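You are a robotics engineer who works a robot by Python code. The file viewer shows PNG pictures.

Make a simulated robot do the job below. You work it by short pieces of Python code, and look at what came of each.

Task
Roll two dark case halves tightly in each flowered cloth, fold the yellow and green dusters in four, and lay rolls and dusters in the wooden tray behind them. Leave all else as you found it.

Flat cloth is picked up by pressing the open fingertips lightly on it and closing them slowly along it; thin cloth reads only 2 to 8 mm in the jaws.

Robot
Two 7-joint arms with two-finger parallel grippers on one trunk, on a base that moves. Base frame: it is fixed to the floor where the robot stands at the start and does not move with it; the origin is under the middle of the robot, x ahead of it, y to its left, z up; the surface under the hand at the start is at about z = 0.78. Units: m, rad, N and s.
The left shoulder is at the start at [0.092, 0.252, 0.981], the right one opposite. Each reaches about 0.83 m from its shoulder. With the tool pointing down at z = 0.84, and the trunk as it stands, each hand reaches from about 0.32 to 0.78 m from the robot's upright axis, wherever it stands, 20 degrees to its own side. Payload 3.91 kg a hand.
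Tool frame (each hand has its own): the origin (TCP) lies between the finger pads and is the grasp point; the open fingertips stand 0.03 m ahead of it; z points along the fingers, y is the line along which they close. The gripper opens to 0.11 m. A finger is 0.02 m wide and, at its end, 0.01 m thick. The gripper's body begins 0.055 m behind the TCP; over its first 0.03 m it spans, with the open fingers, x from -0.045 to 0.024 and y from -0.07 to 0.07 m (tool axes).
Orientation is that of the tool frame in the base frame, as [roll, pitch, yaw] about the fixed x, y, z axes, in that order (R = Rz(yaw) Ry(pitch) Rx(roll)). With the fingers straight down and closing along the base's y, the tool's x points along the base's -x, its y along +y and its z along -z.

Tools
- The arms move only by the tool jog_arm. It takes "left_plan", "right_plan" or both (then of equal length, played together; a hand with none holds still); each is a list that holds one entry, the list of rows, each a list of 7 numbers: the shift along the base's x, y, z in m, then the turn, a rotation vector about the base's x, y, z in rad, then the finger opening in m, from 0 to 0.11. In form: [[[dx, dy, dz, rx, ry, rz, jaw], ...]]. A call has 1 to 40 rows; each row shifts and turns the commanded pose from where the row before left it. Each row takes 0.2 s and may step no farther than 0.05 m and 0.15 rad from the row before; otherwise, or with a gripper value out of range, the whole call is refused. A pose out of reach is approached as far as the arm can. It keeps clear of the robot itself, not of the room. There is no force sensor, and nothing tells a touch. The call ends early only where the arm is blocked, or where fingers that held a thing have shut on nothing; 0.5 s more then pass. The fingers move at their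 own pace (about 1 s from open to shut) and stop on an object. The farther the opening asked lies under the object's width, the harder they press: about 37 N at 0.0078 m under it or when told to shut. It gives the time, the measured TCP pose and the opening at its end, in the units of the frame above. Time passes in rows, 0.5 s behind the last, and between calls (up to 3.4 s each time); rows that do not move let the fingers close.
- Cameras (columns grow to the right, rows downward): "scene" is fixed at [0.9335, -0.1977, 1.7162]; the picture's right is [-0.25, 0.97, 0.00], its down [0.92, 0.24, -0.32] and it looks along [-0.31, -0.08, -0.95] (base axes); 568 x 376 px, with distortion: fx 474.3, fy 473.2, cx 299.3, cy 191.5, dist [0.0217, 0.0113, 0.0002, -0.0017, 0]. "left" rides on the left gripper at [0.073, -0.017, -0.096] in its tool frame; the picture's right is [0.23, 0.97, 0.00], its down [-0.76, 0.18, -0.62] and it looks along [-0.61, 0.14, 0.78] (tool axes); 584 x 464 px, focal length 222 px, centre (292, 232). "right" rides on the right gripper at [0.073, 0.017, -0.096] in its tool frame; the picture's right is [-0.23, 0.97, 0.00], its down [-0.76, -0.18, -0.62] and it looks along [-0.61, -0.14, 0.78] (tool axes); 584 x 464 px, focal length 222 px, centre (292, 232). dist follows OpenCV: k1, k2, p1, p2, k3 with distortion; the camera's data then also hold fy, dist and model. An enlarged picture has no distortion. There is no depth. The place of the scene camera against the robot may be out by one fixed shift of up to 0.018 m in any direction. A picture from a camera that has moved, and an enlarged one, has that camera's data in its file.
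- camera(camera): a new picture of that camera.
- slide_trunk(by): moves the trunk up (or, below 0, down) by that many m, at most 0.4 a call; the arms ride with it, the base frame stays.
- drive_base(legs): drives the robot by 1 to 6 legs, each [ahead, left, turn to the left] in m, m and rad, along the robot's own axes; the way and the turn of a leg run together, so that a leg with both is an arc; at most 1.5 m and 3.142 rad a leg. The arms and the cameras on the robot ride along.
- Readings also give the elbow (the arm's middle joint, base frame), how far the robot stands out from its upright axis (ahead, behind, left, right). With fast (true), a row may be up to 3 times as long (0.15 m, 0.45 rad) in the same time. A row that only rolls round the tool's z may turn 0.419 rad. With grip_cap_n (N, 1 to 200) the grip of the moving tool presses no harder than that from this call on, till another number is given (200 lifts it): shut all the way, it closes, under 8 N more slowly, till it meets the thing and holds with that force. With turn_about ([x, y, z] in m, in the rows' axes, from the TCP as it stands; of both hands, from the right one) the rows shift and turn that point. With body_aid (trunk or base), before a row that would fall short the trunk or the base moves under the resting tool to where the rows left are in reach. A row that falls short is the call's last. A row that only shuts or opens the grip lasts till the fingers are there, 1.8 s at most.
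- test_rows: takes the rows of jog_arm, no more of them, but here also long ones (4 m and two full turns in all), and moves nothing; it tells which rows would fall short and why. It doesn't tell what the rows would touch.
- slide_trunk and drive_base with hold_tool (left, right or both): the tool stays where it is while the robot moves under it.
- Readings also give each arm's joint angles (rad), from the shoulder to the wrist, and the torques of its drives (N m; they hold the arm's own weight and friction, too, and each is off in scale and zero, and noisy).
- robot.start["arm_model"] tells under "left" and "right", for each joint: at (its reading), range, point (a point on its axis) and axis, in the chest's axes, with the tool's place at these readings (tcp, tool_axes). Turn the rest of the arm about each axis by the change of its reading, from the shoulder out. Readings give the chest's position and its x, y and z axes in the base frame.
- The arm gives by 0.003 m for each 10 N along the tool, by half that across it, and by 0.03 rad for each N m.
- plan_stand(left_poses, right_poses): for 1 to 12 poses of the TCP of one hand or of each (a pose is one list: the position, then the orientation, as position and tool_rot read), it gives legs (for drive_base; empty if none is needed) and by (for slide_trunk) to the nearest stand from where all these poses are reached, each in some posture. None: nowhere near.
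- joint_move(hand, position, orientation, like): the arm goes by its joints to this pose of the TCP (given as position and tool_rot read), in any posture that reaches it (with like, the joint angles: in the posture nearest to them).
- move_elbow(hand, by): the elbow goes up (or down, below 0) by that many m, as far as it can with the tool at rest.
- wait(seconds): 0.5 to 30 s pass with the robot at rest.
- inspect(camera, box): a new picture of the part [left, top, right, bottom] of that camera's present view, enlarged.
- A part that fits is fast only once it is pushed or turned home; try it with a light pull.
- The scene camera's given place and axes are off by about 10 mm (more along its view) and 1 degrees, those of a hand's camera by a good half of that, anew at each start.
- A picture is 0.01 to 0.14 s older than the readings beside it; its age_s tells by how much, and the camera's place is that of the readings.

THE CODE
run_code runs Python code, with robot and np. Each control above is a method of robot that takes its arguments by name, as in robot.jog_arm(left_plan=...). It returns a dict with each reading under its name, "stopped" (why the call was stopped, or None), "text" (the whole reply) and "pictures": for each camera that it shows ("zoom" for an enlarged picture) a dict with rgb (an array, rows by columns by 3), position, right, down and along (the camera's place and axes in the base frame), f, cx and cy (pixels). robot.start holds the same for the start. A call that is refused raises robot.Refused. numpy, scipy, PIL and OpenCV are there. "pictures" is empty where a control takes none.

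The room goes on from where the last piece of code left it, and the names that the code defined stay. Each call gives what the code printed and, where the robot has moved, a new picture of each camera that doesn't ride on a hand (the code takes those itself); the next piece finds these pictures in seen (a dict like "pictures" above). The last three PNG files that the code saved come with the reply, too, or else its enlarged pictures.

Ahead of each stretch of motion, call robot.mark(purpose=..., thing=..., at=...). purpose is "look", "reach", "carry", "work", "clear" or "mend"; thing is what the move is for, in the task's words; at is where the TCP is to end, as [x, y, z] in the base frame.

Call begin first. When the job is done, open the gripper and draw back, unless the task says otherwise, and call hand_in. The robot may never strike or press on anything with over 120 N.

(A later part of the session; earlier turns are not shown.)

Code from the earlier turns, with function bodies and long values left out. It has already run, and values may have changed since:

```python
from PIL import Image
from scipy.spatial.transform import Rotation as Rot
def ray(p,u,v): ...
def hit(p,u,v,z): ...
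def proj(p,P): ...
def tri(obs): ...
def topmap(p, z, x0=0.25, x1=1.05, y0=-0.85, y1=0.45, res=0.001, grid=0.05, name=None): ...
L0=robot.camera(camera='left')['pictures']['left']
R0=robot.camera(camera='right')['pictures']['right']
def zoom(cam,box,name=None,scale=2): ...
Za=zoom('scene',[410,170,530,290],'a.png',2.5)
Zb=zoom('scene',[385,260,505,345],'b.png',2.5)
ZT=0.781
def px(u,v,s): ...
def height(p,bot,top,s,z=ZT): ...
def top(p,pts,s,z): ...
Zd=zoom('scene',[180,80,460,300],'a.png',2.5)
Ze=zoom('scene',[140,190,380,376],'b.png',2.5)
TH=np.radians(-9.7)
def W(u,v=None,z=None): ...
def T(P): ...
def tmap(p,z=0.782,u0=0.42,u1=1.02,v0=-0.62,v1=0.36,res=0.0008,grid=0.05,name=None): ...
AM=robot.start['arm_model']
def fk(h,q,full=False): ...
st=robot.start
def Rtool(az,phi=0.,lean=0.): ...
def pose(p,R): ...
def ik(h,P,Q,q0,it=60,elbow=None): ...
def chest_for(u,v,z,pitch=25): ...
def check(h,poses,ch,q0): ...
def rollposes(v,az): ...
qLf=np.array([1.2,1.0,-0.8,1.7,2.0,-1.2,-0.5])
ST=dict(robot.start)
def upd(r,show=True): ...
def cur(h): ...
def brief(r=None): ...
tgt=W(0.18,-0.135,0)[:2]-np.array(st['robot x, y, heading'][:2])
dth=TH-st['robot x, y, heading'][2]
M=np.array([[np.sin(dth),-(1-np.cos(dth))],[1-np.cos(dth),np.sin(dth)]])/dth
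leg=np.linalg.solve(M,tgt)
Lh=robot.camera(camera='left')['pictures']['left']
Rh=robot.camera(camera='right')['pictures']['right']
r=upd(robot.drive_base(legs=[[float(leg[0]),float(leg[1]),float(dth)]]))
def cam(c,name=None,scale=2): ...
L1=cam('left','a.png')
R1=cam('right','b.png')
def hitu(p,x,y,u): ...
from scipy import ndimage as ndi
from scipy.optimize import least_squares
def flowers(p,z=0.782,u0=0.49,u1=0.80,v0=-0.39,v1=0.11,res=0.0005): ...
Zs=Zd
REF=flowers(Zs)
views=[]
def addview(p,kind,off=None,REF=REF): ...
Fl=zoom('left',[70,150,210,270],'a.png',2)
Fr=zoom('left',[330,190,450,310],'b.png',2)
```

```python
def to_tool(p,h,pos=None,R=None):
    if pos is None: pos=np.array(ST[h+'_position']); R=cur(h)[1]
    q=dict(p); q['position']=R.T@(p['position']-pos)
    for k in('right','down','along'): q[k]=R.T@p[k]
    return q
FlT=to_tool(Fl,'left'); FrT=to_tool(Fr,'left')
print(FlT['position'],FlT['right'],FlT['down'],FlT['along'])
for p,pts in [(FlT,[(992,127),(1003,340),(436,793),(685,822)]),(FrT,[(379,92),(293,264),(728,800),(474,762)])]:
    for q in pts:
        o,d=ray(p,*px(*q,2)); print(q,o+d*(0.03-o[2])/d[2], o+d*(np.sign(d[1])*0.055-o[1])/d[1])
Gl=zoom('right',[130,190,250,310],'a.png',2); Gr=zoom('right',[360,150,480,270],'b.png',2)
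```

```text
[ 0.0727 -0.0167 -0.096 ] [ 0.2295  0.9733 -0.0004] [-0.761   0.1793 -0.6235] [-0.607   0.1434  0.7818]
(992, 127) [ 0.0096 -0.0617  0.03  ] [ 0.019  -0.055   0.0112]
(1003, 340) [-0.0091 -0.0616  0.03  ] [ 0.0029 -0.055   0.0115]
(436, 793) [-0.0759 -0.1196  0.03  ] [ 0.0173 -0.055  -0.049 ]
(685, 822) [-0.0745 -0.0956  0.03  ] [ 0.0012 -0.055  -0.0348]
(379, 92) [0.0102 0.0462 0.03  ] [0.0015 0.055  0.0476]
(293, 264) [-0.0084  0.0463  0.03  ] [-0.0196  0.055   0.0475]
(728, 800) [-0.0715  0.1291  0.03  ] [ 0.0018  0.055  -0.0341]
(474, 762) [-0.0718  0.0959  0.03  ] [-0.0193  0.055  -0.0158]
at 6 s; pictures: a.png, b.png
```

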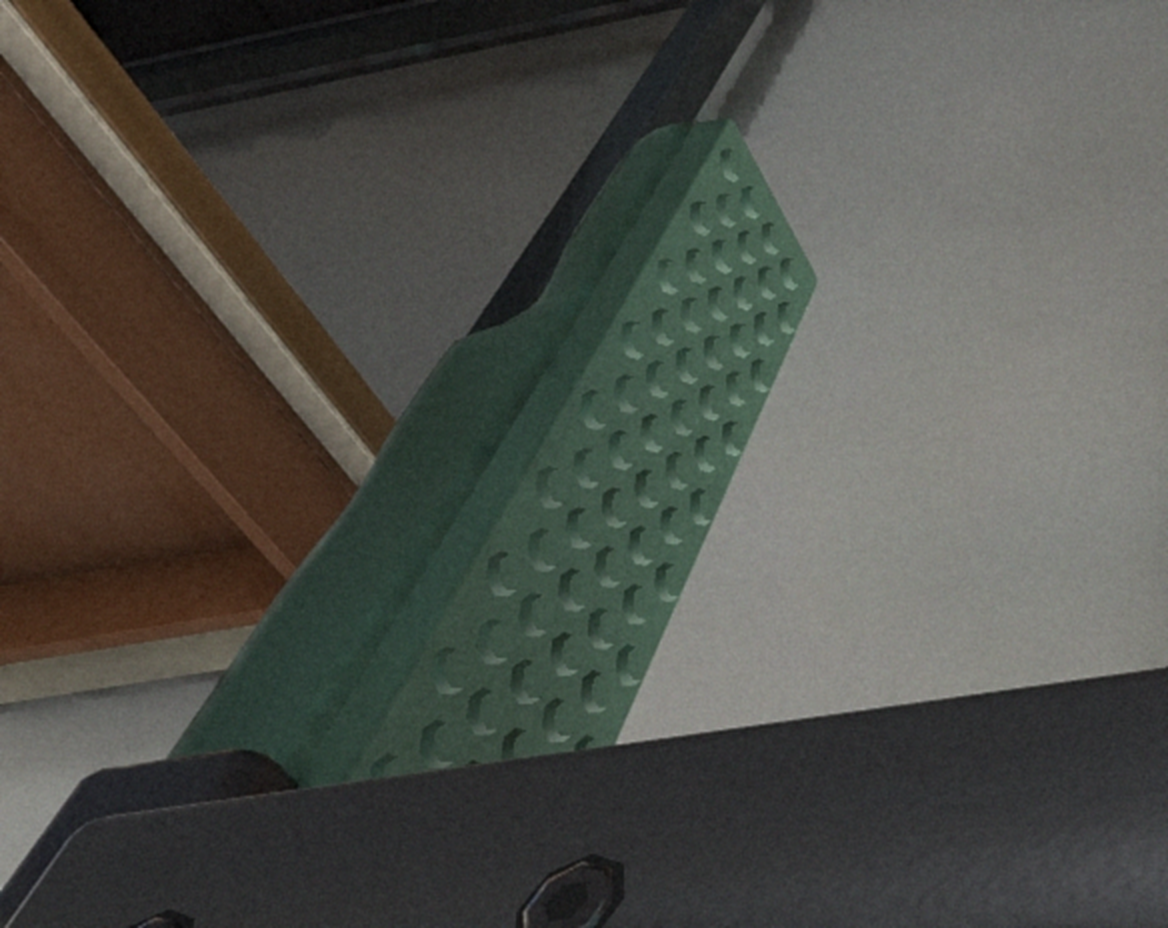

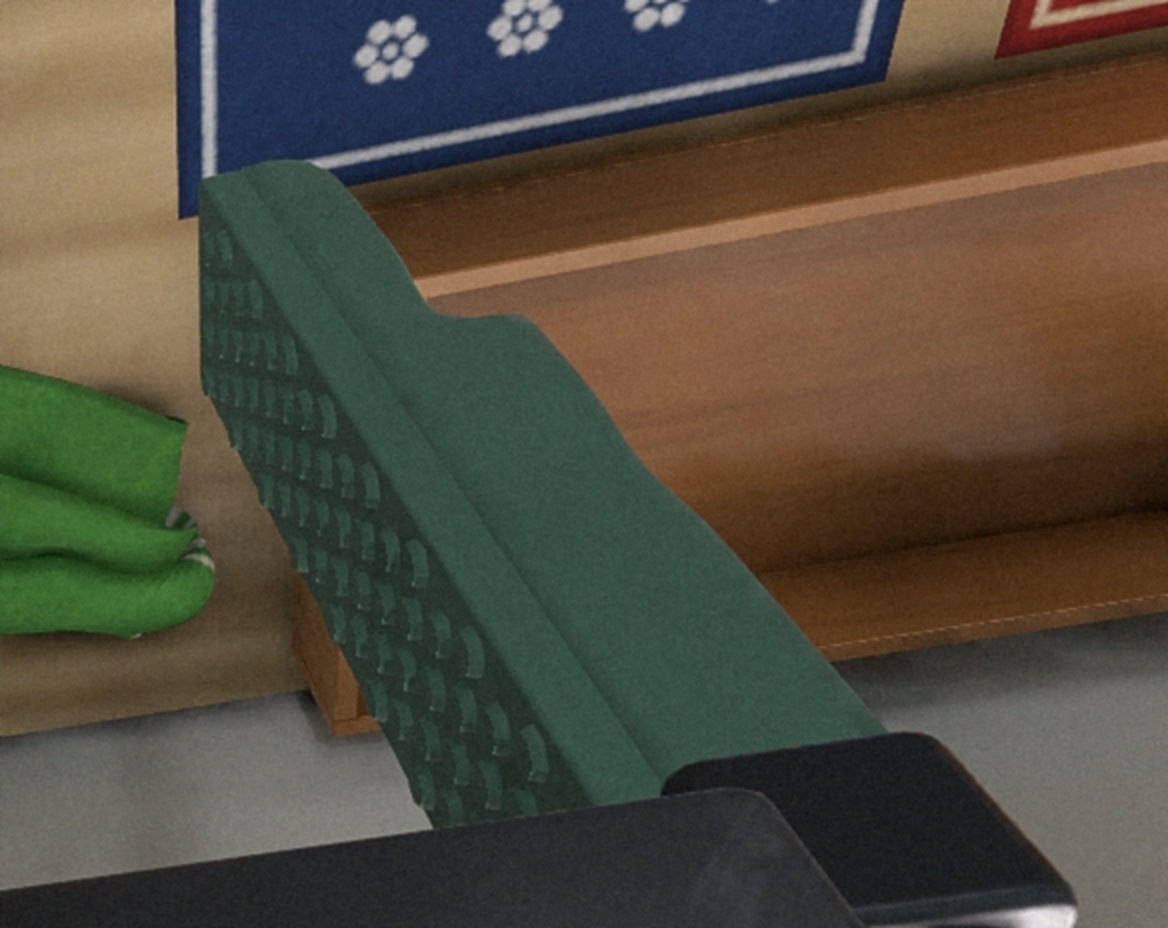

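```python
GlT=to_tool(Gl,'right'); GrT=to_tool(Gr,'right')
fing={'left':[(FlT,-1,[(992,127),(1003,340)],[(436,793),(685,822)]),(FrT,1,[(379,92),(293,264)],[(728,800),(474,762)])],
      'right':[(GlT,-1,[(729,119),(818,281)],[(345,783),(615,745)]),(GrT,1,[(199,181),(202,388)],[(594,806),(434,828)])]}
def corr(p,d):
    """d: shift (3) and rotvec (3) in the camera's own axes"""
    A=np.stack([p['right'],p['down'],p['along']],1); q=dict(p)
    q['position']=p['position']+A@d[:3]; B=A@Rot.from_rotvec(d[3:6]).as_matrix()
    q['right'],q['down'],q['along']=B.T; return q
KI={'scene':0,'left':1,'right':2}
def solve_ba(verbose=True):
    nv=len(views); nl=len(REF)
    def un(x): return x[:18].reshape(3,6),x[18],x[19],x[20:20+6*nv].reshape(nv,6),x[20+6*nv:].reshape(nl,2)
    def res(x):
        m,zt,hw,dv,lm=un(x); r=[]
        r+=list(m[0]/[.007,.007,.012,.012,.012,.012])
        for k in(1,2): r+=list(m[k]/[.004,.004,.006,.008,.008,.008])
        r.append((hw-0.0095)/0.001)
        Pw=W(np.c_[REF[:,:2]+lm,np.full(nl,0.782+zt)])
        for i,v in enumerate(views):
            q=corr(corr(v['p'],m[KI[v['kind']]]),dv[i])
            r+=list(((proj(q,Pw[v['idx']])-v['uv'])/0.35).ravel())
            r+=list(dv[i]/([.002]*3+[.005]*3 if v['kind']!='scene' else [1e-5]*6))
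        for h in fing:
            for p,sg,tips,edges in fing[h]:
                q=corr(p,m[KI[h]])
                for sx,t,e in zip((1,-1),tips,edges):
                    a=proj(q,[sx*hw,sg*0.055,0.03]); b=proj(q,[sx*hw,sg*0.055,-0.03])
                    r+=list((a-px(*t,2))/2.5)
                    n=(b-a)/np.linalg.norm(b-a); w=np.array(px(*e,2))-a; r.append((n[0]*w[1]-n[1]*w[0])/4)
        r+=list(lm.ravel()/0.05)
        return np.array(r)
    x0=np.zeros(20+6*nv+2*nl); x0[19]=0.0095
    s=least_squares(res,x0,loss='soft_l1',x_scale=0.005)
    m,zt,hw,dv,lm=un(s.x)
    if verbose: print('mounts',m,'cloth z',0.782+zt,'hw',hw,'landmark shift',lm.mean(0),lm.std(0),'cost',s.cost,len(s.fun)); print(dv)
    return m,zt,dv,lm
MNT,zt,dv,lm=solve_ba()
def fix(p,kind): return corr(p,MNT[KI[kind]])
for h in fing:
    for p,sg,tips,edges in fing[h]:
        for t in tips:
            o,d=ray(fix(p,h),*px(*t,2)); print(h,o+d*(0.03-o[2])/d[2])
```

```text
mounts [[-0.0125 -0.0039  0.004  -0.0064  0.0085  0.0006]
 [ 0.0061  0.0014 -0.0017 -0.0057  0.0068  0.0088]
 [ 0.0033 -0.0006 -0.0068 -0.007  -0.0077 -0.0133]] cloth z 0.7803920296694716 hw 0.009572830061513715 landmark shift [ 0.0037 -0.0028] [0.0003 0.0006] cost 40.356161258332136 665
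[[-0.     -0.      0.     -0.      0.      0.    ]
 [ 0.0013 -0.0001 -0.001   0.0019 -0.0015  0.0042]
 [ 0.0002 -0.001   0.0006  0.001   0.0025  0.0017]
 [ 0.0011 -0.002   0.0015  0.0011  0.0024  0.0017]
 [-0.0009  0.0022 -0.0007 -0.0034 -0.002  -0.0009]
 [-0.0007  0.0007  0.0005 -0.0031 -0.0019 -0.0018]
 [ 0.0007  0.0005 -0.0004 -0.0018 -0.002  -0.0014]]
left [ 0.0098 -0.055   0.03  ]
left [-0.0092 -0.055   0.03  ]
left [0.0095 0.0551 0.03  ]
left [-0.0096  0.0551  0.03  ]
right [ 0.0094 -0.0551  0.03  ]
right [-0.0095 -0.0549  0.03  ]
right [0.0096 0.0548 0.03  ]
right [-0.0101  0.0549  0.03  ]
at 6 s; pictures: none, as the robot has not moved
```

```python
ZT=0.7795
def sc(p): return fix(p,'scene')
HV={}
for n,p,holes in [('A',Za,[(641,82),(523,555)]),('B',Za,[(860,363),(702,842)]),('C',Zb,[(345,138),(1082,461)]),('D',Zb,[(234,474),(979,824)])]:
    h=T(top(sc(p),holes,2.5,ZT+0.017)); d=h[1]-h[0]; HV[n]=(h.mean(0),np.degrees(np.arctan2(d[1],d[0]))); print(n,HV[n])
print('blue',T(top(sc(Zd),[(402,79),(770,229),(157,527)],2.5,ZT+.001)),'red',T(top(sc(Zd),[(827,253),(1217,410),(1028,914)],2.5,ZT+.001)))
print('tray',T(tri([(fix(L1,'left'),553/2,519/2),(fix(R1,'right'),1047/2,447/2)])[0]),T(tri([(fix(L1,'left'),584/2,407/2),(fix(R1,'right'),1116/2,312/2),(sc(Ze),*px(1228,453,2.5))])[0]),T(tri([(fix(Fl,'left'),*px(403,147,2)),(sc(Ze),*px(412,91,2.5))])[0]))
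def chest(): return np.array(ST['chest position']),np.array(ST['chest axes']).T
def IK(h,p,R,q0,**k):
    c,Cc=chest(); q,e,m,el=ik(h,Cc.T@(W(p)-c),Cc.T@R,q0,**k); return q,round(float(e),4),round(float(m),2),T(Cc@el+c)
def FK(h,q):
    c,Cc=chest(); P,Q,ax,pts=fk(h,q,True); return T(Cc@P+c),Cc@Q,T(pts@Cc.T+c)
pC=np.r_[HV['C'][0][:2],0.93]
qC=IK('left',pC,Rtool(90),qLf); print(qC)
q0=np.array(ST['left_joint angles'])
for s in np.linspace(0,1,9):
    P,Q,pts=FK('left',q0+(qC[0]-q0)*s); print(P,np.round(T(Q[:,2]),2),pts[5])
rng=np.random.default_rng(0); rg=np.array(AM['right']['range'])
for k in range(25):
    o=IK('right',[0.53,-0.08,0.88],Rtool(-90),rng.uniform(rg[:,0],rg[:,1]),it=90)
    if o[1]<1e-3: print(np.round(o[0],2),o[2],o[3])
```

```text
A (array([0.5824, 0.1312, 0.7965]), np.float64(5.130250967703756))
B (array([0.6327, 0.2003, 0.7965]), np.float64(0.050669297837552855))
C (array([0.7355, 0.1639, 0.7965]), np.float64(89.82708415306581))
D (array([0.7985, 0.166 , 0.7965]), np.float64(88.74721913818355))
blue [[ 0.517  -0.3626  0.7805]
 [ 0.5174 -0.1556  0.7805]
 [ 0.7834 -0.3635  0.7805]] red [[ 0.5179 -0.1243  0.7805]
 [ 0.5172  0.0826  0.7805]
 [ 0.784   0.0829  0.7805]]
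tray [0.9679 0.0089 0.8333] [0.7939 0.0109 0.8321] [ 0.7931 -0.322   0.8357]
(array([ 1.8143,  0.8148, -1.5381,  1.4892,  1.4794, -1.4929, -0.8905]), 0.0, 0.51, array([0.4789, 0.3332, 1.1466]))
[ 0.632  -0.0386  1.131 ] [ 0. -0. -1.] [ 0.6315 -0.0383  1.321 ]
[ 0.6025 -0.1068  1.1381] [-0.27 -0.46 -0.85] [ 0.6537 -0.0197  1.299 ]
[ 0.6079 -0.1555  1.1903] [-0.35 -0.82 -0.45] [0.6737 0.001  1.2757]
[ 0.6702 -0.165   1.2469] [-0.11 -0.99 -0.02] [0.6913 0.0238 1.2512]
[ 0.7709 -0.127   1.2596] [ 0.34 -0.92  0.18] [0.7063 0.0485 1.2258]
[ 0.8607 -0.0508  1.2046] [ 0.75 -0.66  0.03] [0.7184 0.075  1.1997]
[0.89   0.0389 1.0989] [ 0.86 -0.34 -0.39] [0.7274 0.1032 1.1732]
[0.8404 0.1149 0.9907] [ 0.56 -0.09 -0.82] [0.7332 0.1329 1.1465]
[0.7354 0.1639 0.93  ] [ 0.  0. -1.] [0.7355 0.1639 1.12  ]
[ 1.92  0.03 -1.87  1.79 -1.67  1.28 -2.93] 0.07 [ 0.5612 -0.3736  1.1603]
[ 1.92  0.03 -1.87  1.79 -1.67  1.28 -2.93] 0.07 [ 0.5612 -0.3736  1.1603]
[ 1.78  0.06 -1.74  1.79  1.36 -1.43  0.18] 0.46 [ 0.5563 -0.3838  1.1182]
[ 1.92  0.03 -1.87  1.79 -1.67  1.28 -2.93] 0.07 [ 0.5612 -0.3736  1.1603]
[ 1.78  0.06 -1.74  1.79  1.36 -1.43  0.18] 0.46 [ 0.5563 -0.3838  1.1182]
[ 1.92  0.03 -1.87  1.79 -1.67  1.28 -2.93] 0.07 [ 0.5612 -0.3736  1.1603]
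[ 1.92  0.03 -1.87  1.79 -1.67  1.28 -2.93] 0.07 [ 0.5612 -0.3736  1.1603]
at 6 s; pictures: none, as the robot has not moved
```

```python
from scipy.spatial.transform import Slerp
CMD={}
def sync(h=None):
    for k in ([h] if h else ['left','right']):
        p,R=cur(k); CMD[k]=[p,R,CMD[k][2] if k in CMD else ST[k+'_gripper_width']]
sync()
def mark(purpose,thing,at): robot.mark(purpose=purpose,thing=thing,at=[float(x) for x in W(np.array(at,float))])
def ease(n):
    s=np.arange(1,n+1)/n
    return s if n<3 else 0.55*(s*s*(3-2*s))+0.45*s
class Path:
    def __init__(s,h):
        s.h=h; s.pts=[]; s.p,s.R,s.j=np.array(CMD[h][0]),np.array(CMD[h][1]),CMD[h][2]; s.start=(s.p.copy(),s.R.copy(),s.j)
    def add(s,p,R=None,j=None):
        s.p=np.array(p,float); s.R=s.R if R is None else R; s.j=s.j if j is None else j; s.pts.append((s.p,s.R,s.j)); return s
    def to(s,p=None,R=None,j=None,n=None,via=(),v=0.04,w=0.14,rs=(0,1),js=(0,1),lin=False):
        """Bezier through the control points via; the turn runs over the part rs of the way, the jaw over js"""
        p=s.p if p is None else np.array(p,float); R=s.R if R is None else R; j=s.j if j is None else j
        cp=np.array([s.p]+[np.array(x,float) for x in via]+[p]); t=np.linspace(0,1,200)[:,None,None]
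        B=np.broadcast_to(cp,(200,)+cp.shape).copy()
        while B.shape[1]>1: B=B[:,:-1]*(1-t)+B[:,1:]*t
        B=B[:,0]; L=np.r_[0,np.cumsum(np.linalg.norm(np.diff(B,axis=0),axis=1))]
        R0,j0=s.R,s.j; rv=Rot.from_matrix(R@R0.T).as_rotvec(); k=1.0 if lin else 1.28
        if n is None: n=int(max(1,np.ceil(k*L[-1]/v),np.ceil(k*np.linalg.norm(rv)/(rs[1]-rs[0])/w)))
        for f in (np.arange(1,n+1)/n if lin else ease(n)):
            q=np.array([np.interp(f*L[-1],L,B[:,i]) for i in range(3)]) if L[-1]>1e-9 else p
            fr=np.clip((f-rs[0])/(rs[1]-rs[0]),0,1); fj=np.clip((f-js[0])/(js[1]-js[0]),0,1)
            s.add(q,Rot.from_rotvec(rv*fr).as_matrix()@R0,j0+(j-j0)*fj)
        return s
    def jaw(s,j,n=1):
        for _ in range(n): s.add(s.p,s.R,j)
        return s
    def hold(s,n): return s.jaw(s.j,n)
    def rows(s):
        out=[]; p,R,_=s.start
        for q,Q,j in s.pts:
            out.append([float(x) for x in W(q-p)]+[float(x) for x in Rot.from_matrix(Q@R.T).as_rotvec()]+[float(np.clip(j,0,0.11))]); p,R=q,Q
        return out
def _plans(paths):
    n=max(len(p.pts) for p in paths)
    for p in paths: p.hold(n-len(p.pts))
    return n,{p.h:p.rows() for p in paths}
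def test(*paths):
    n,rows=_plans(paths)
    for h in rows:
        a=np.array(rows[h]); print(h,'rows',n,'max step',np.linalg.norm(a[:,:3],axis=1).max().round(3),np.linalg.norm(a[:,3:6],axis=1).max().round(3))
    r=robot.test_rows(**{h+'_plan':[rows[h][:40]] for h in rows}); print(r['text'][:900]); return r
def go(*paths,**kw):
    n,rows=_plans(paths)
    for i in range(0,n,40):
        r=robot.jog_arm(**{h+'_plan':[rows[h][i:i+40]] for h in rows},**kw); upd(r,False)
        bad=r['stopped'] is not None
        for p in paths:
            CMD[p.h]=list(p.pts[min(i+40,n)-1])
            e=cur(p.h)[0]-CMD[p.h][0]; a=Rot.from_matrix(cur(p.h)[1]@CMD[p.h][1].T).magnitude()
            if np.linalg.norm(e)>0.0015 or a>0.015: print('  dev',p.h,e,round(a,3))
            if np.linalg.norm(e)>0.012 or a>0.08: bad=True
        if bad:
            print('!!',r['text'][:700])
            for p in paths: sync(p.h)
            break
    brief(); r['bad']=bad; return r
def jmove(h,p,R,like):
    r=robot.joint_move(hand=h,position=[float(x) for x in W(np.array(p,float))],orientation=[float(x) for x in Rot.from_matrix(R).as_euler('xyz')],like=[float(x) for x in like])
    upd(r); sync(h); return r
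p1=[0.64,0.155,0.95]; q1=IK('left',p1,Rtool(90),qLf); print(q1)
print(max(FK('left',q0+(q1[0]-q0)*s)[0][0] for s in np.linspace(0,1,20)))
mark('reach','dark case half',np.r_[HV['C'][0][:2],0.814])
r=jmove('left',p1,Rtool(90),q1[0]); print(r['text'][:300])
L2=cam('left','a.png'); addview(L2,'left')
```

```text
(array([ 1.8398,  1.0207, -1.5502,  1.9308,  1.4861, -1.5189, -0.6552]), 0.0, 0.49, array([0.4296, 0.3798, 1.1584]))
0.8065948097078235
t 11.2 stopped None
  left [0.64   0.1552 0.9503] z [-0.  0. -1.] x [-0.  1.  0.] jaw 0.11 q [ 1.82  1.02 -1.51  1.93  1.48 -1.54 -0.65]
  right [ 0.5875 -0.5083  1.191 ] z [-0.    0.01 -1.  ] x [-1.  0.  0.] jaw 0.11 q [ 0.13  2.25  0.47  1.87  2.24 -1.5   0.52]
time: 11.2
left_position: [0.657, 0.0451, 0.9503]
left_tool_rot: [-3.14, -0.002, 1.403]
left_gripper_width: 0.11
left_joint angles: [1.815, 1.021, -1.513, 1.932, 1.48, -1.539, -0.654]
left_joint torques: [12.59, 0.89, 9.47, 2.08, -0.12, -0.24, 0.2]
left_elbow: [0.4871, 0.302, 1.153]
right_position: 
left 24 24 offset [-0.0014  0.0025  0.    ] [0.0012 0.0019 0.    ]
at 11 s; pictures: scene, a.png
```

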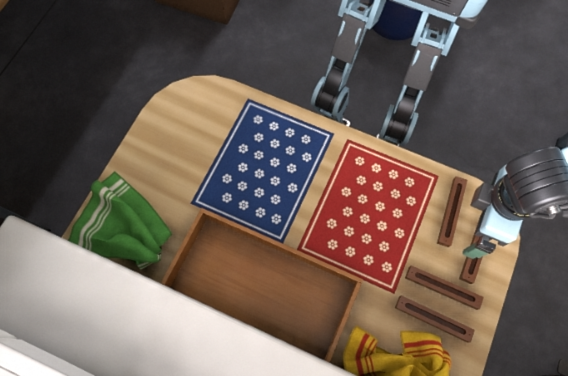

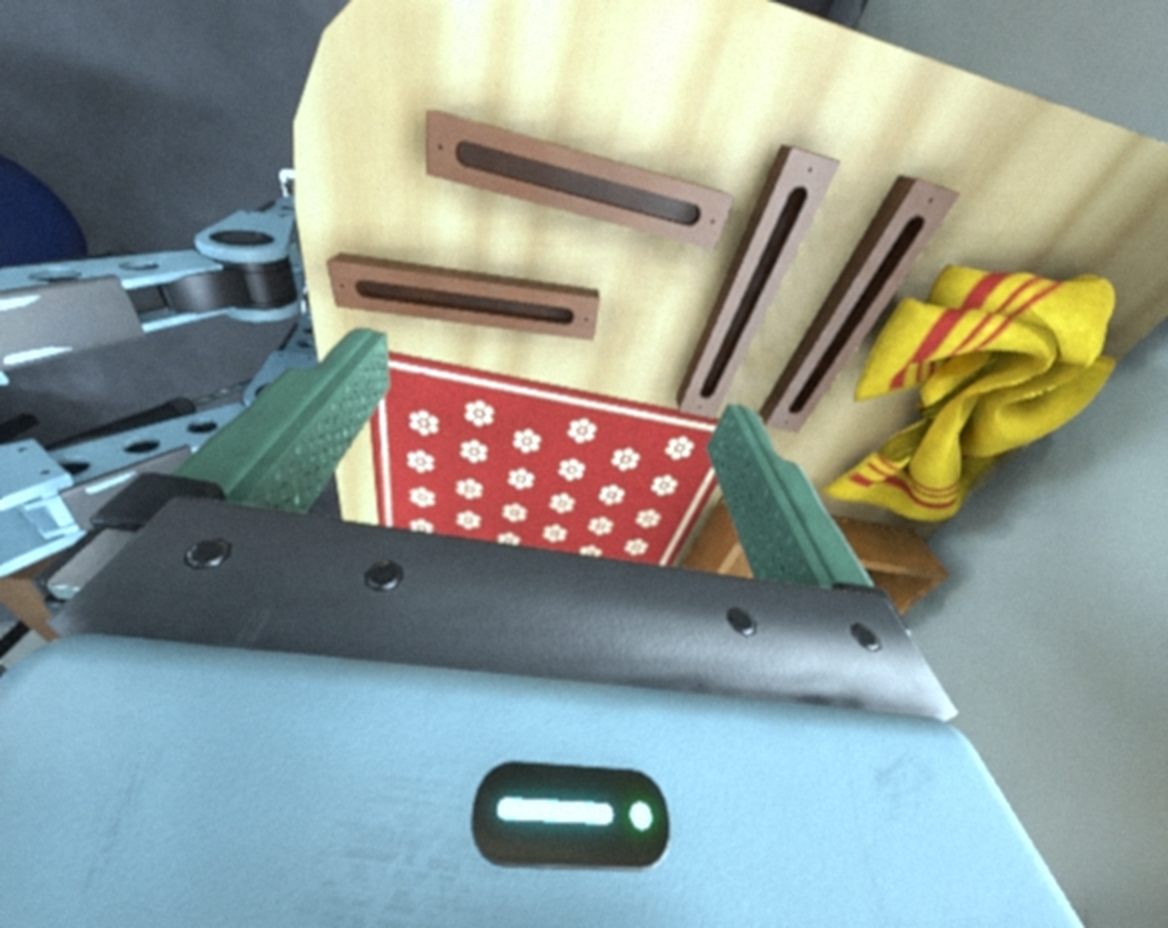

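```python
MNT,zt,dv,lm=solve_ba(False); print(0.782+zt,lm.mean(0),dv[-1])
L2f=fix(L2,'left')
for n,holes in [('A',[(343,287),(586,319)]),('B',[(441,147),(713,221)]),('C',[(701,406),(810,170)]),('D',[(787,421),(932,201)])]:
    h=T(top(L2f,holes,2,ZT+0.017)); d=h[1]-h[0]; print(n,h.mean(0),np.linalg.norm(d),np.degrees(np.arctan2(d[1],d[0])),HV[n])
Lz=zoom('left',[150,100,320,200],'a.png',2); Lzf=fix(Lz,'left')
```

```text
0.7804081286183067 [ 0.0045 -0.0029] [-0.0018 -0.0009  0.0007 -0.0033 -0.0036 -0.0012]
A [0.5868 0.1314 0.7965] 0.13466731532411547 5.3440661321094 (array([0.5824, 0.1312, 0.7965]), np.float64(5.130250967703756))
B [0.6375 0.2011 0.7965] 0.13481137096161142 0.026415650935076328 (array([0.6327, 0.2003, 0.7965]), np.float64(0.050669297837552855))
C [0.7413 0.1648 0.7965] 0.1339627673276082 89.99169580699784 (array([0.7355, 0.1639, 0.7965]), np.float64(89.82708415306581))
D [0.8052 0.1669 0.7965] 0.13427067003187212 88.1148524562825 (array([0.7985, 0.166 , 0.7965]), np.float64(88.74721913818355))
at 11 s; pictures: a.png
```

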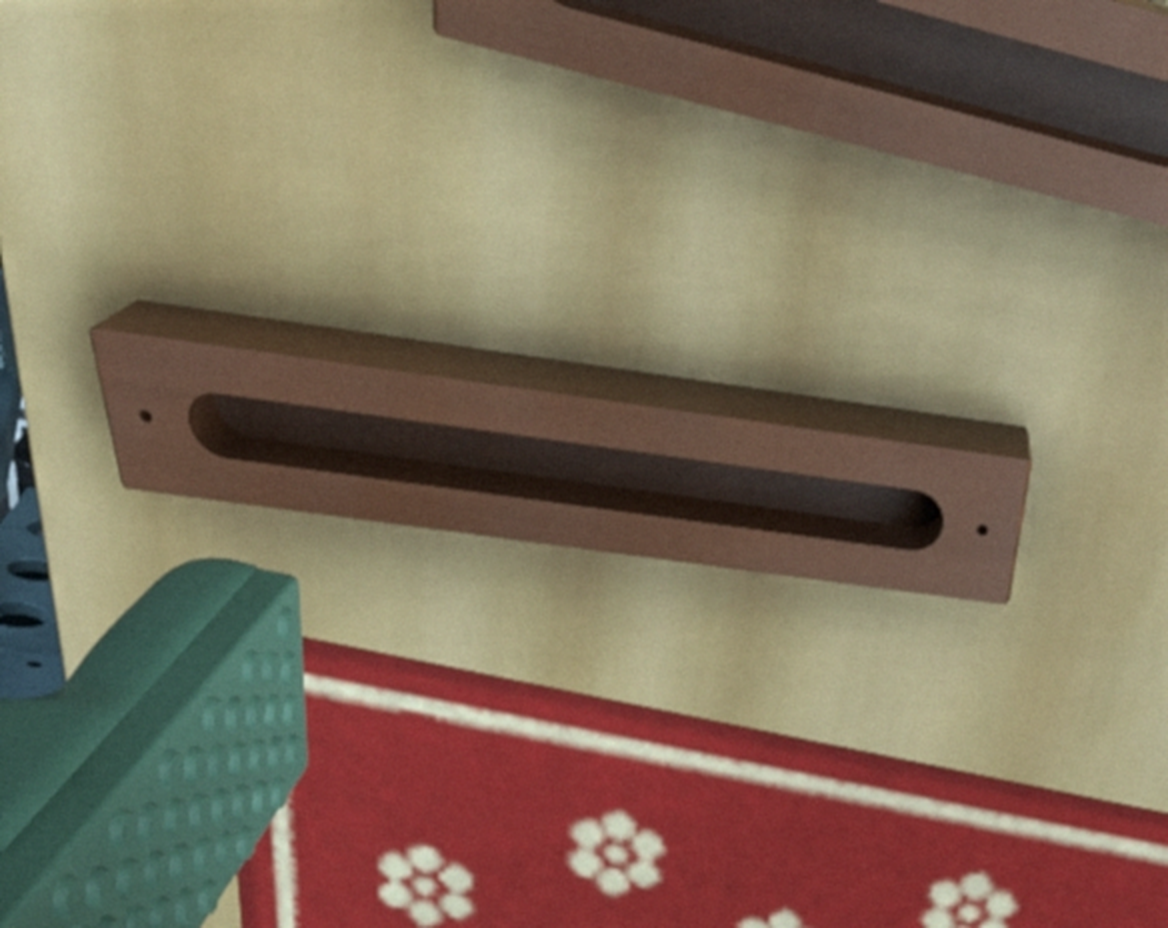

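```python
HL={'A':([0.586,0.1314],5.3),'B':([0.6368,0.2011],0.0),'C':([0.7403,0.1648],90.0),'D':([0.8038,0.1668],88.4)}
ZG=0.8145
c=HL['C'][0]
P=Path('left').to([c[0],c[1],ZG],Rtool(90),0.046,via=[[c[0],c[1],0.92],[c[0],c[1],0.87]],js=(0,0.5)).jaw(0.0)
test(P)
r=go(P,grip_cap_n=14)
L3=cam('left','a.png')
```

```text
left rows 8 max step 0.034 0.001
every row is in reach
t 17.8 stopped None
  left [0.7404 0.1644 0.8143] z [ 0. -0. -1.] x [-0.  1. -0.] jaw 0.0246 q [ 1.61  0.74 -1.56  1.32  1.37 -1.3  -0.95]
  right [ 0.5876 -0.5083  1.191 ] z [-0.    0.01 -1.  ] x [-1.  0.  0.] jaw 0.11 q [ 0.12  2.25  0.47  1.87  2.24 -1.5   0.52]
at 18 s; pictures: scene, a.png
```

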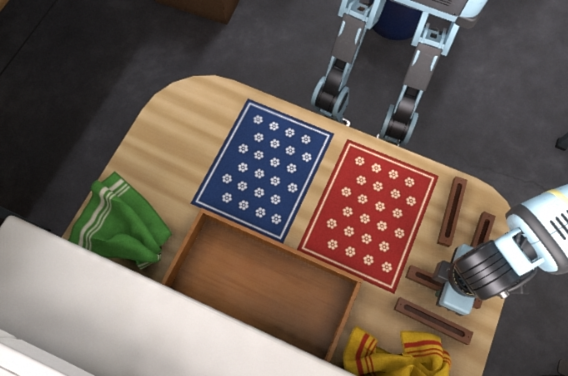

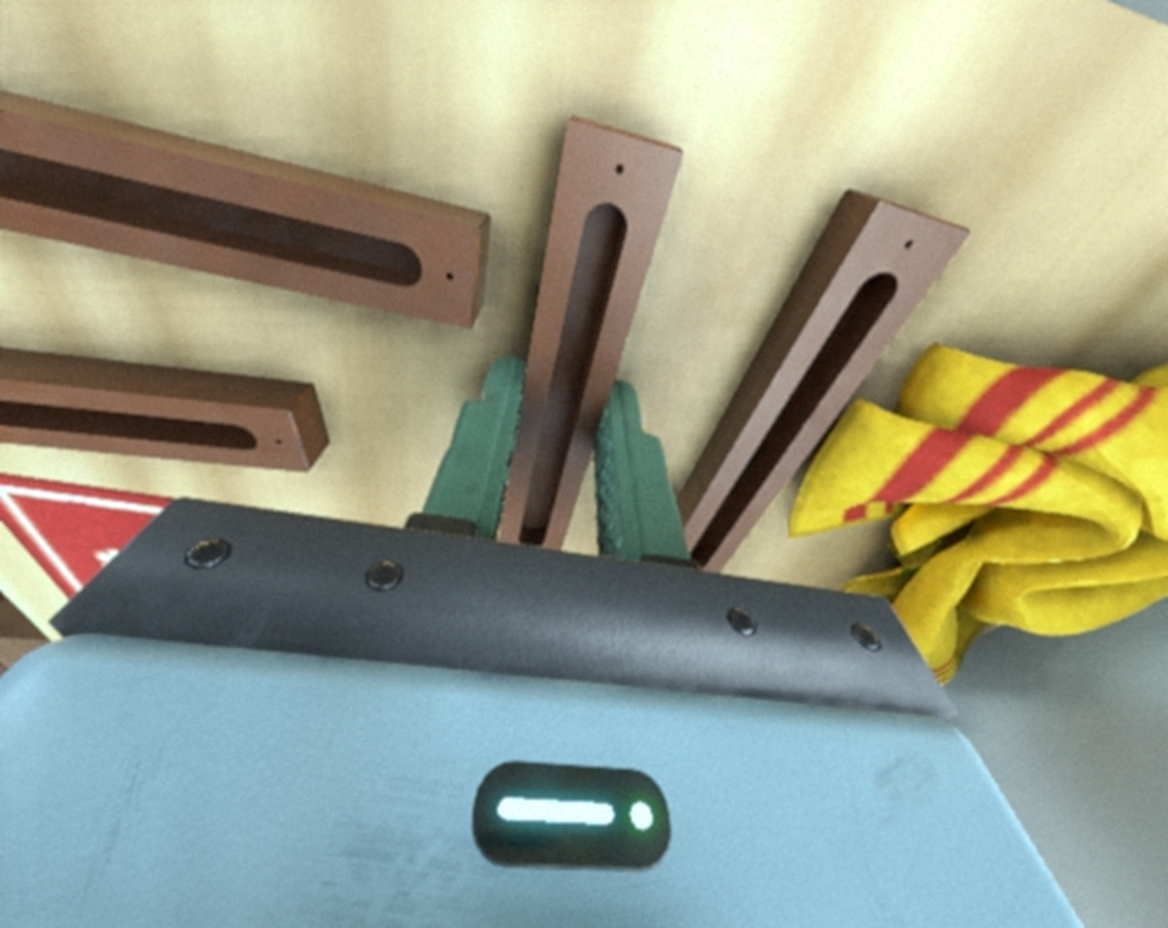

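```python
L3f=fix(L3,'left')
for z in (0.794,0.7965,0.799):
    c=T(top(L3f,[(572,117),(683,149),(620,169)],2,z)); print(z,np.linalg.norm(c[0]-c[1]),c[2])
for a,b in [((449,276),(713,221)),((279,440),(586,319)),((909,243),(932,201))]:
    X,e=tri([(L3f,*px(*a,2)),(L2f,*px(*b,2))]); print(T(X),e)
print(height(L3f,(329,440),(308,470),2,ZT),height(L3f,(849,190),(880,199),2,ZT),height(Lzf,(1026,427),(1031,460),2,ZT),height(Lzf,(139,301),(91,330),2,ZT))
US=0.622; VB=-0.259; VR=-0.0205
mark('carry','dark case half',[US,VB,ZG+0.002])
p=CMD['left'][0]
P=Path('left').to([US,VB,ZG+0.002],via=[p+[0,0,0.09],[0.68,0.0,0.88],[US,VB,0.88],[US,VB,0.86]])
test(P); r=go(P)
L4=cam('left','a.png')
```

```text
0.794 0.024680232729785468 [0.7407 0.2303 0.794 ]
0.7965 0.024157112741386714 [0.7404 0.2305 0.7965]
0.799 0.02363399275298818 [0.7402 0.2306 0.799 ]
[0.705  0.2005 0.7975] [0.0008, 0.0008]
[0.6542 0.1371 0.7965] [0.0006, 0.0006]
[0.788  0.2337 0.8271] [0.0019, 0.0019]
(array([0.6727, 0.012 , 0.7795]), np.float64(0.01688587128679675)) (array([0.8295, 0.0998, 0.7795]), np.float64(0.014936120908697226)) (array([0.6748, 0.0371, 0.7795]), np.float64(0.016923735158306585)) (array([0.5289, 0.0488, 0.7795]), np.float64(0.01755996232282997))
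left rows 16 max step 0.039 0.0
every row is in reach
t 21.5 stopped None
  left [ 0.6221 -0.2586  0.8163] z [ 0.   -0.01 -1.  ] x [ 0.    1.   -0.01] jaw 0.0246 q [ 1.58 -0.15 -1.63  1.18  1.23 -1.42 -0.21]
  right [ 0.5877 -0.508   1.1911] z [-0.    0.01 -1.  ] x [-1.  0.  0.] jaw 0.11 q [ 0.12  2.25  0.47  1.87  2.24 -1.5   0.52]
at 21 s; pictures: scene, a.png
```

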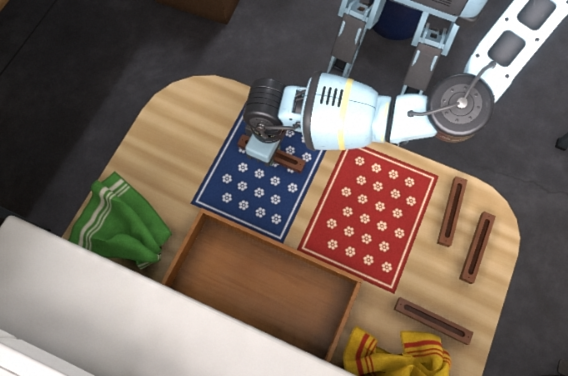

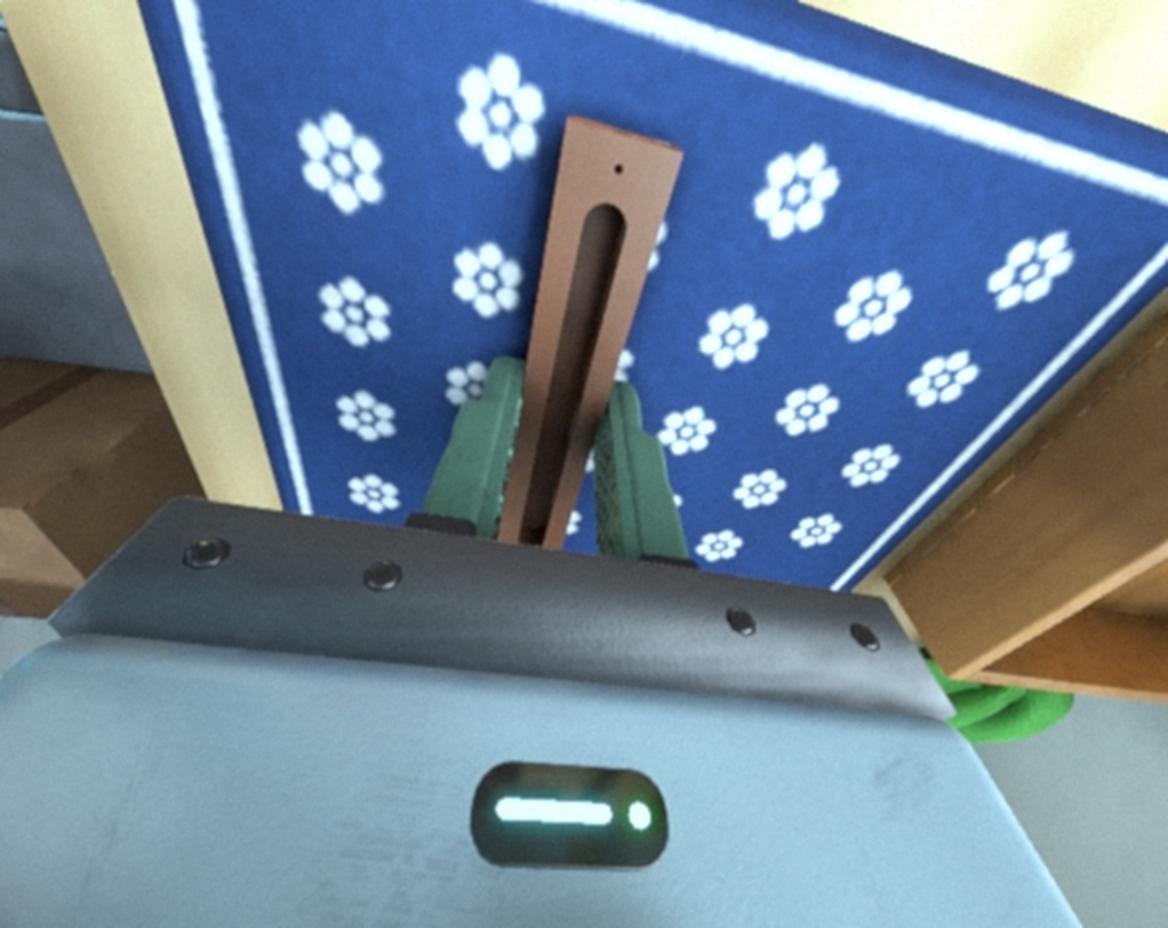

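```python
LM=np.c_[REF[:,:2]+lm,np.full(len(REF),0.782+zt)]
def locate(p,h,verbose=True,umax=9):
    q=fix(p,h); F=flowers(q,z=LM[0,2])
    D=np.linalg.norm(F[:,None,:2]-LM[None,:,:2],axis=2); j=D.argmin(1); ok=D.min(1)<0.012
    uv=proj(q,W(F[ok])); X=W(LM[j[ok]])
    s=least_squares(lambda d: np.r_[((proj(corr(q,d),X)-uv)/0.4).ravel(),d/([.004]*3+[.008]*3)],np.zeros(6),loss='soft_l1',x_scale=0.003)
    q2=corr(q,s.x); A=np.stack([q['right'],q['down'],q['along']],1); B=np.stack([q2['right'],q2['down'],q2['along']],1)
    tcp=np.array(ST[h+'_position']); t2=q2['position']+B@A.T@(tcp-q['position'])
    if verbose: print(h,'n',ok.sum(),'true - told',T(t2-tcp),'rot',T(Rot.from_matrix(B@A.T).as_rotvec()),'cost',round(s.cost,1))
    return q2,T(t2-tcp)
q2,off=locate(L4,'left')
mark('clear','dark case half',[US,VB,0.87])
d=HL['D'][0]; p=CMD['left'][0]
P=Path('left').jaw(0.042); r=go(P)
mark('reach','dark case half',[d[0],d[1],ZG])
P=Path('left').to([d[0],d[1],ZG],Rtool(88.4),0.040,via=[p+[0,0,0.11],[0.68,0.0,0.90],[d[0]-0.03,d[1],0.92],[d[0],d[1],0.91],[d[0],d[1],0.88]],rs=(0.2,0.8),js=(0.3,0.6))
print(np.array([x[0] for x in P.pts])); test(P)
```

```text
left n 15 true - told [-0.0013  0.0021 -0.0012] rot [-0.0044  0.0052 -0.0013] cost 1.2
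t 22.0 stopped None
  left [ 0.6219 -0.2588  0.8163] z [ 0.   -0.01 -1.  ] x [ 0.    1.   -0.01] jaw 0.0416 q [ 1.58 -0.15 -1.63  1.18  1.23 -1.42 -0.21]
  right [ 0.5876 -0.5083  1.191 ] z [-0.    0.01 -1.  ] x [-1.  0.  0.] jaw 0.11 q [ 0.12  2.25  0.47  1.87  2.24 -1.5   0.52]
[[ 0.6226 -0.2566  0.8321]
 [ 0.625  -0.2464  0.8496]
 [ 0.6299 -0.2277  0.8647]
 [ 0.6367 -0.2031  0.8765]
 [ 0.6452 -0.1745  0.8854]
 [ 0.655  -0.1431  0.8922]
 [ 0.6661 -0.1099  0.8975]
 [ 0.6784 -0.0753  0.9014]
 [ 0.6916 -0.0402  0.9042]
 [ 0.7058 -0.005   0.9062]
 [ 0.7208  0.0295  0.9072]
 [ 0.7364  0.0629  0.9071]
 [ 0.7525  0.0944  0.9058]
 [ 0.7691  0.1234  0.9021]
 [ 0.7858  0.1482  0.8937]
 [ 0.7988  0.1633  0.8748]
 [ 0.8031  0.1665  0.8509]
 [ 0.8038  0.1668  0.8304]
 [ 0.8038  0.1668  0.8145]]
left rows 19 max step 0.038 0.003
every row is in reach
at 22 s; pictures: scene
```

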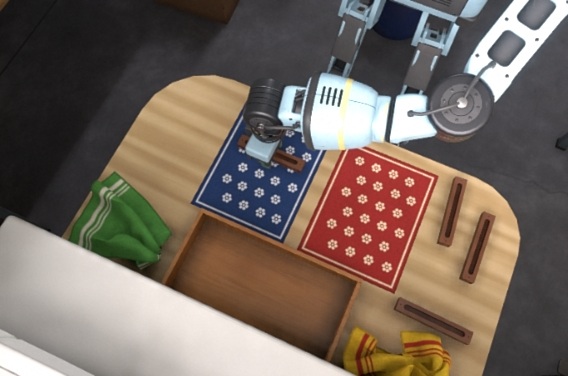

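```python
P=Path('left').to([d[0]-0.001,d[1],ZG],Rtool(88.4),0.036,via=[p+[0,0,0.11],[0.68,0.0,0.90],[d[0]-0.03,d[1],0.92],[d[0],d[1],0.91],[d[0],d[1],0.88]],rs=(0.2,0.8),js=(0.3,0.6)).jaw(0.0)
r=go(P)
L5=cam('left','a.png')
Sx=zoom('scene',[180,80,350,250],'b.png',2)
```

```text
t 28.0 stopped None
  left [0.8024 0.1671 0.8139] z [ 0.   -0.01 -1.  ] x [ 0.03  1.   -0.  ] jaw 0.0167 q [ 1.62  0.53 -1.5   0.91  1.41 -1.31 -1.21]
  right [ 0.5876 -0.5083  1.191 ] z [-0.    0.01 -1.  ] x [-1.  0.  0.] jaw 0.11 q [ 0.12  2.25  0.47  1.87  2.24 -1.49  0.52]
at 28 s; pictures: scene, a.png, b.png
```

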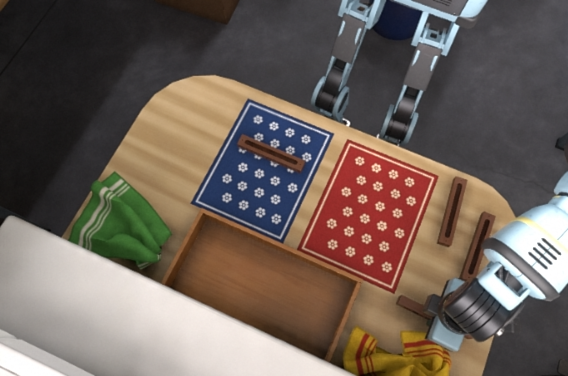

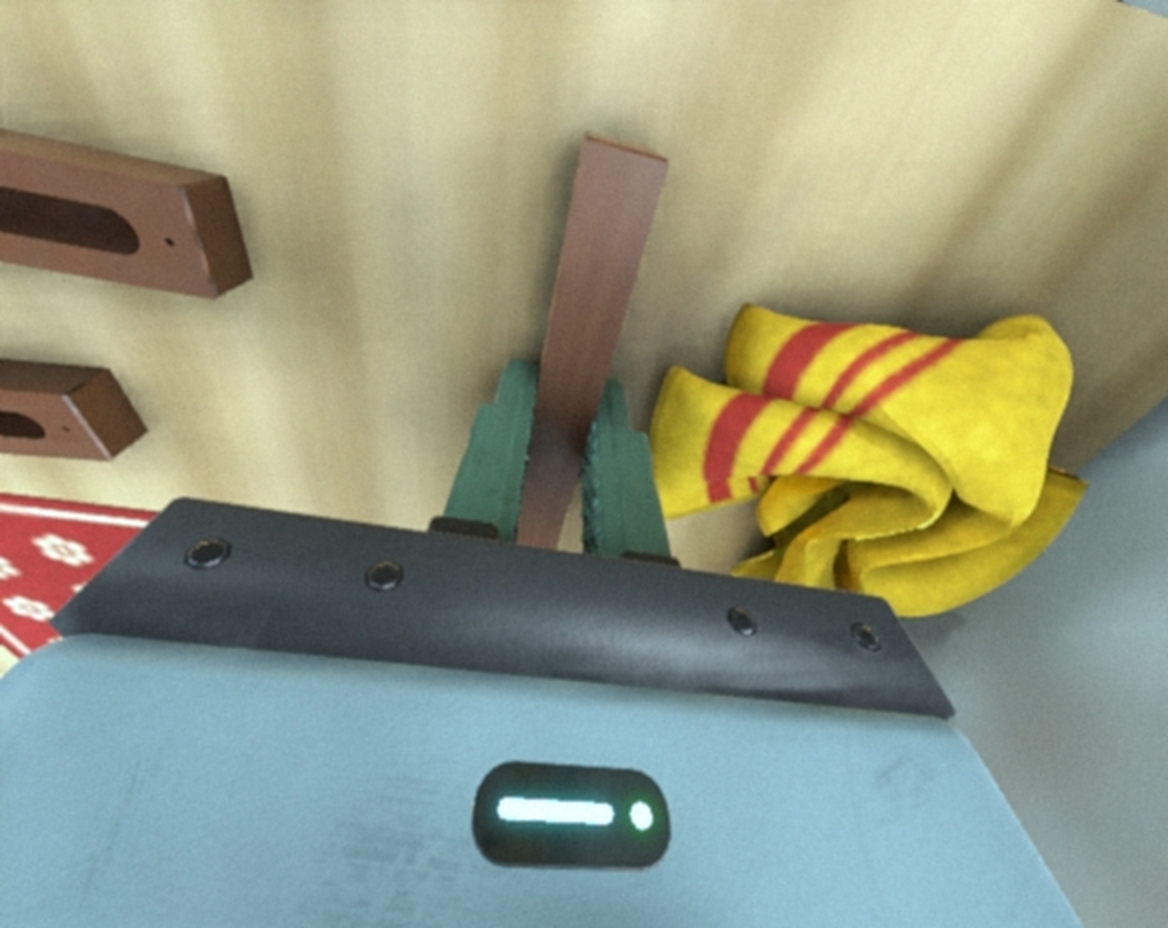

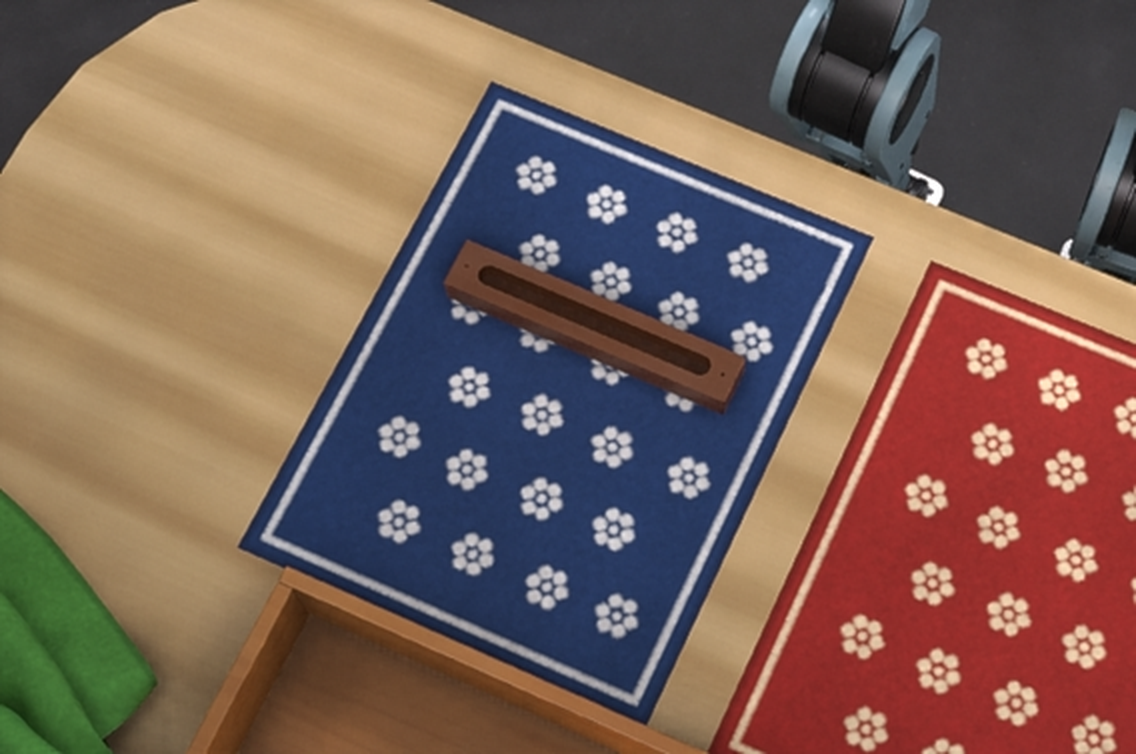

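```python
zoom('scene',[385,275,480,345],'b.png',2); Lq=zoom('left',[250,50,370,200],'a.png',2)
L5f=fix(L5,'left')
for z in (0.800,0.804,0.808):
    c=T(top(L5f,[(586,136),(667,161)],2,z)); print(z,np.linalg.norm(c[0]-c[1]),c.mean(0))
for a,b in [((169,241),(449,276)),((66,429),(279,440))]:
    X,e=tri([(L5f,*px(*a,2)),(L3f,*px(*b,2))]); print(T(X),e)
```

```text
0.8 0.017378508607762064 [0.8048 0.2371 0.8   ]
0.804 0.016753116099789623 [0.8044 0.2373 0.804 ]
0.808 0.016127723591817186 [0.804  0.2374 0.808 ]
[0.7054 0.1997 0.7979] [0.0002, 0.0002]
[0.6549 0.1367 0.7977] [0.0006, 0.0006]
at 28 s; pictures: b.png, a.png
```

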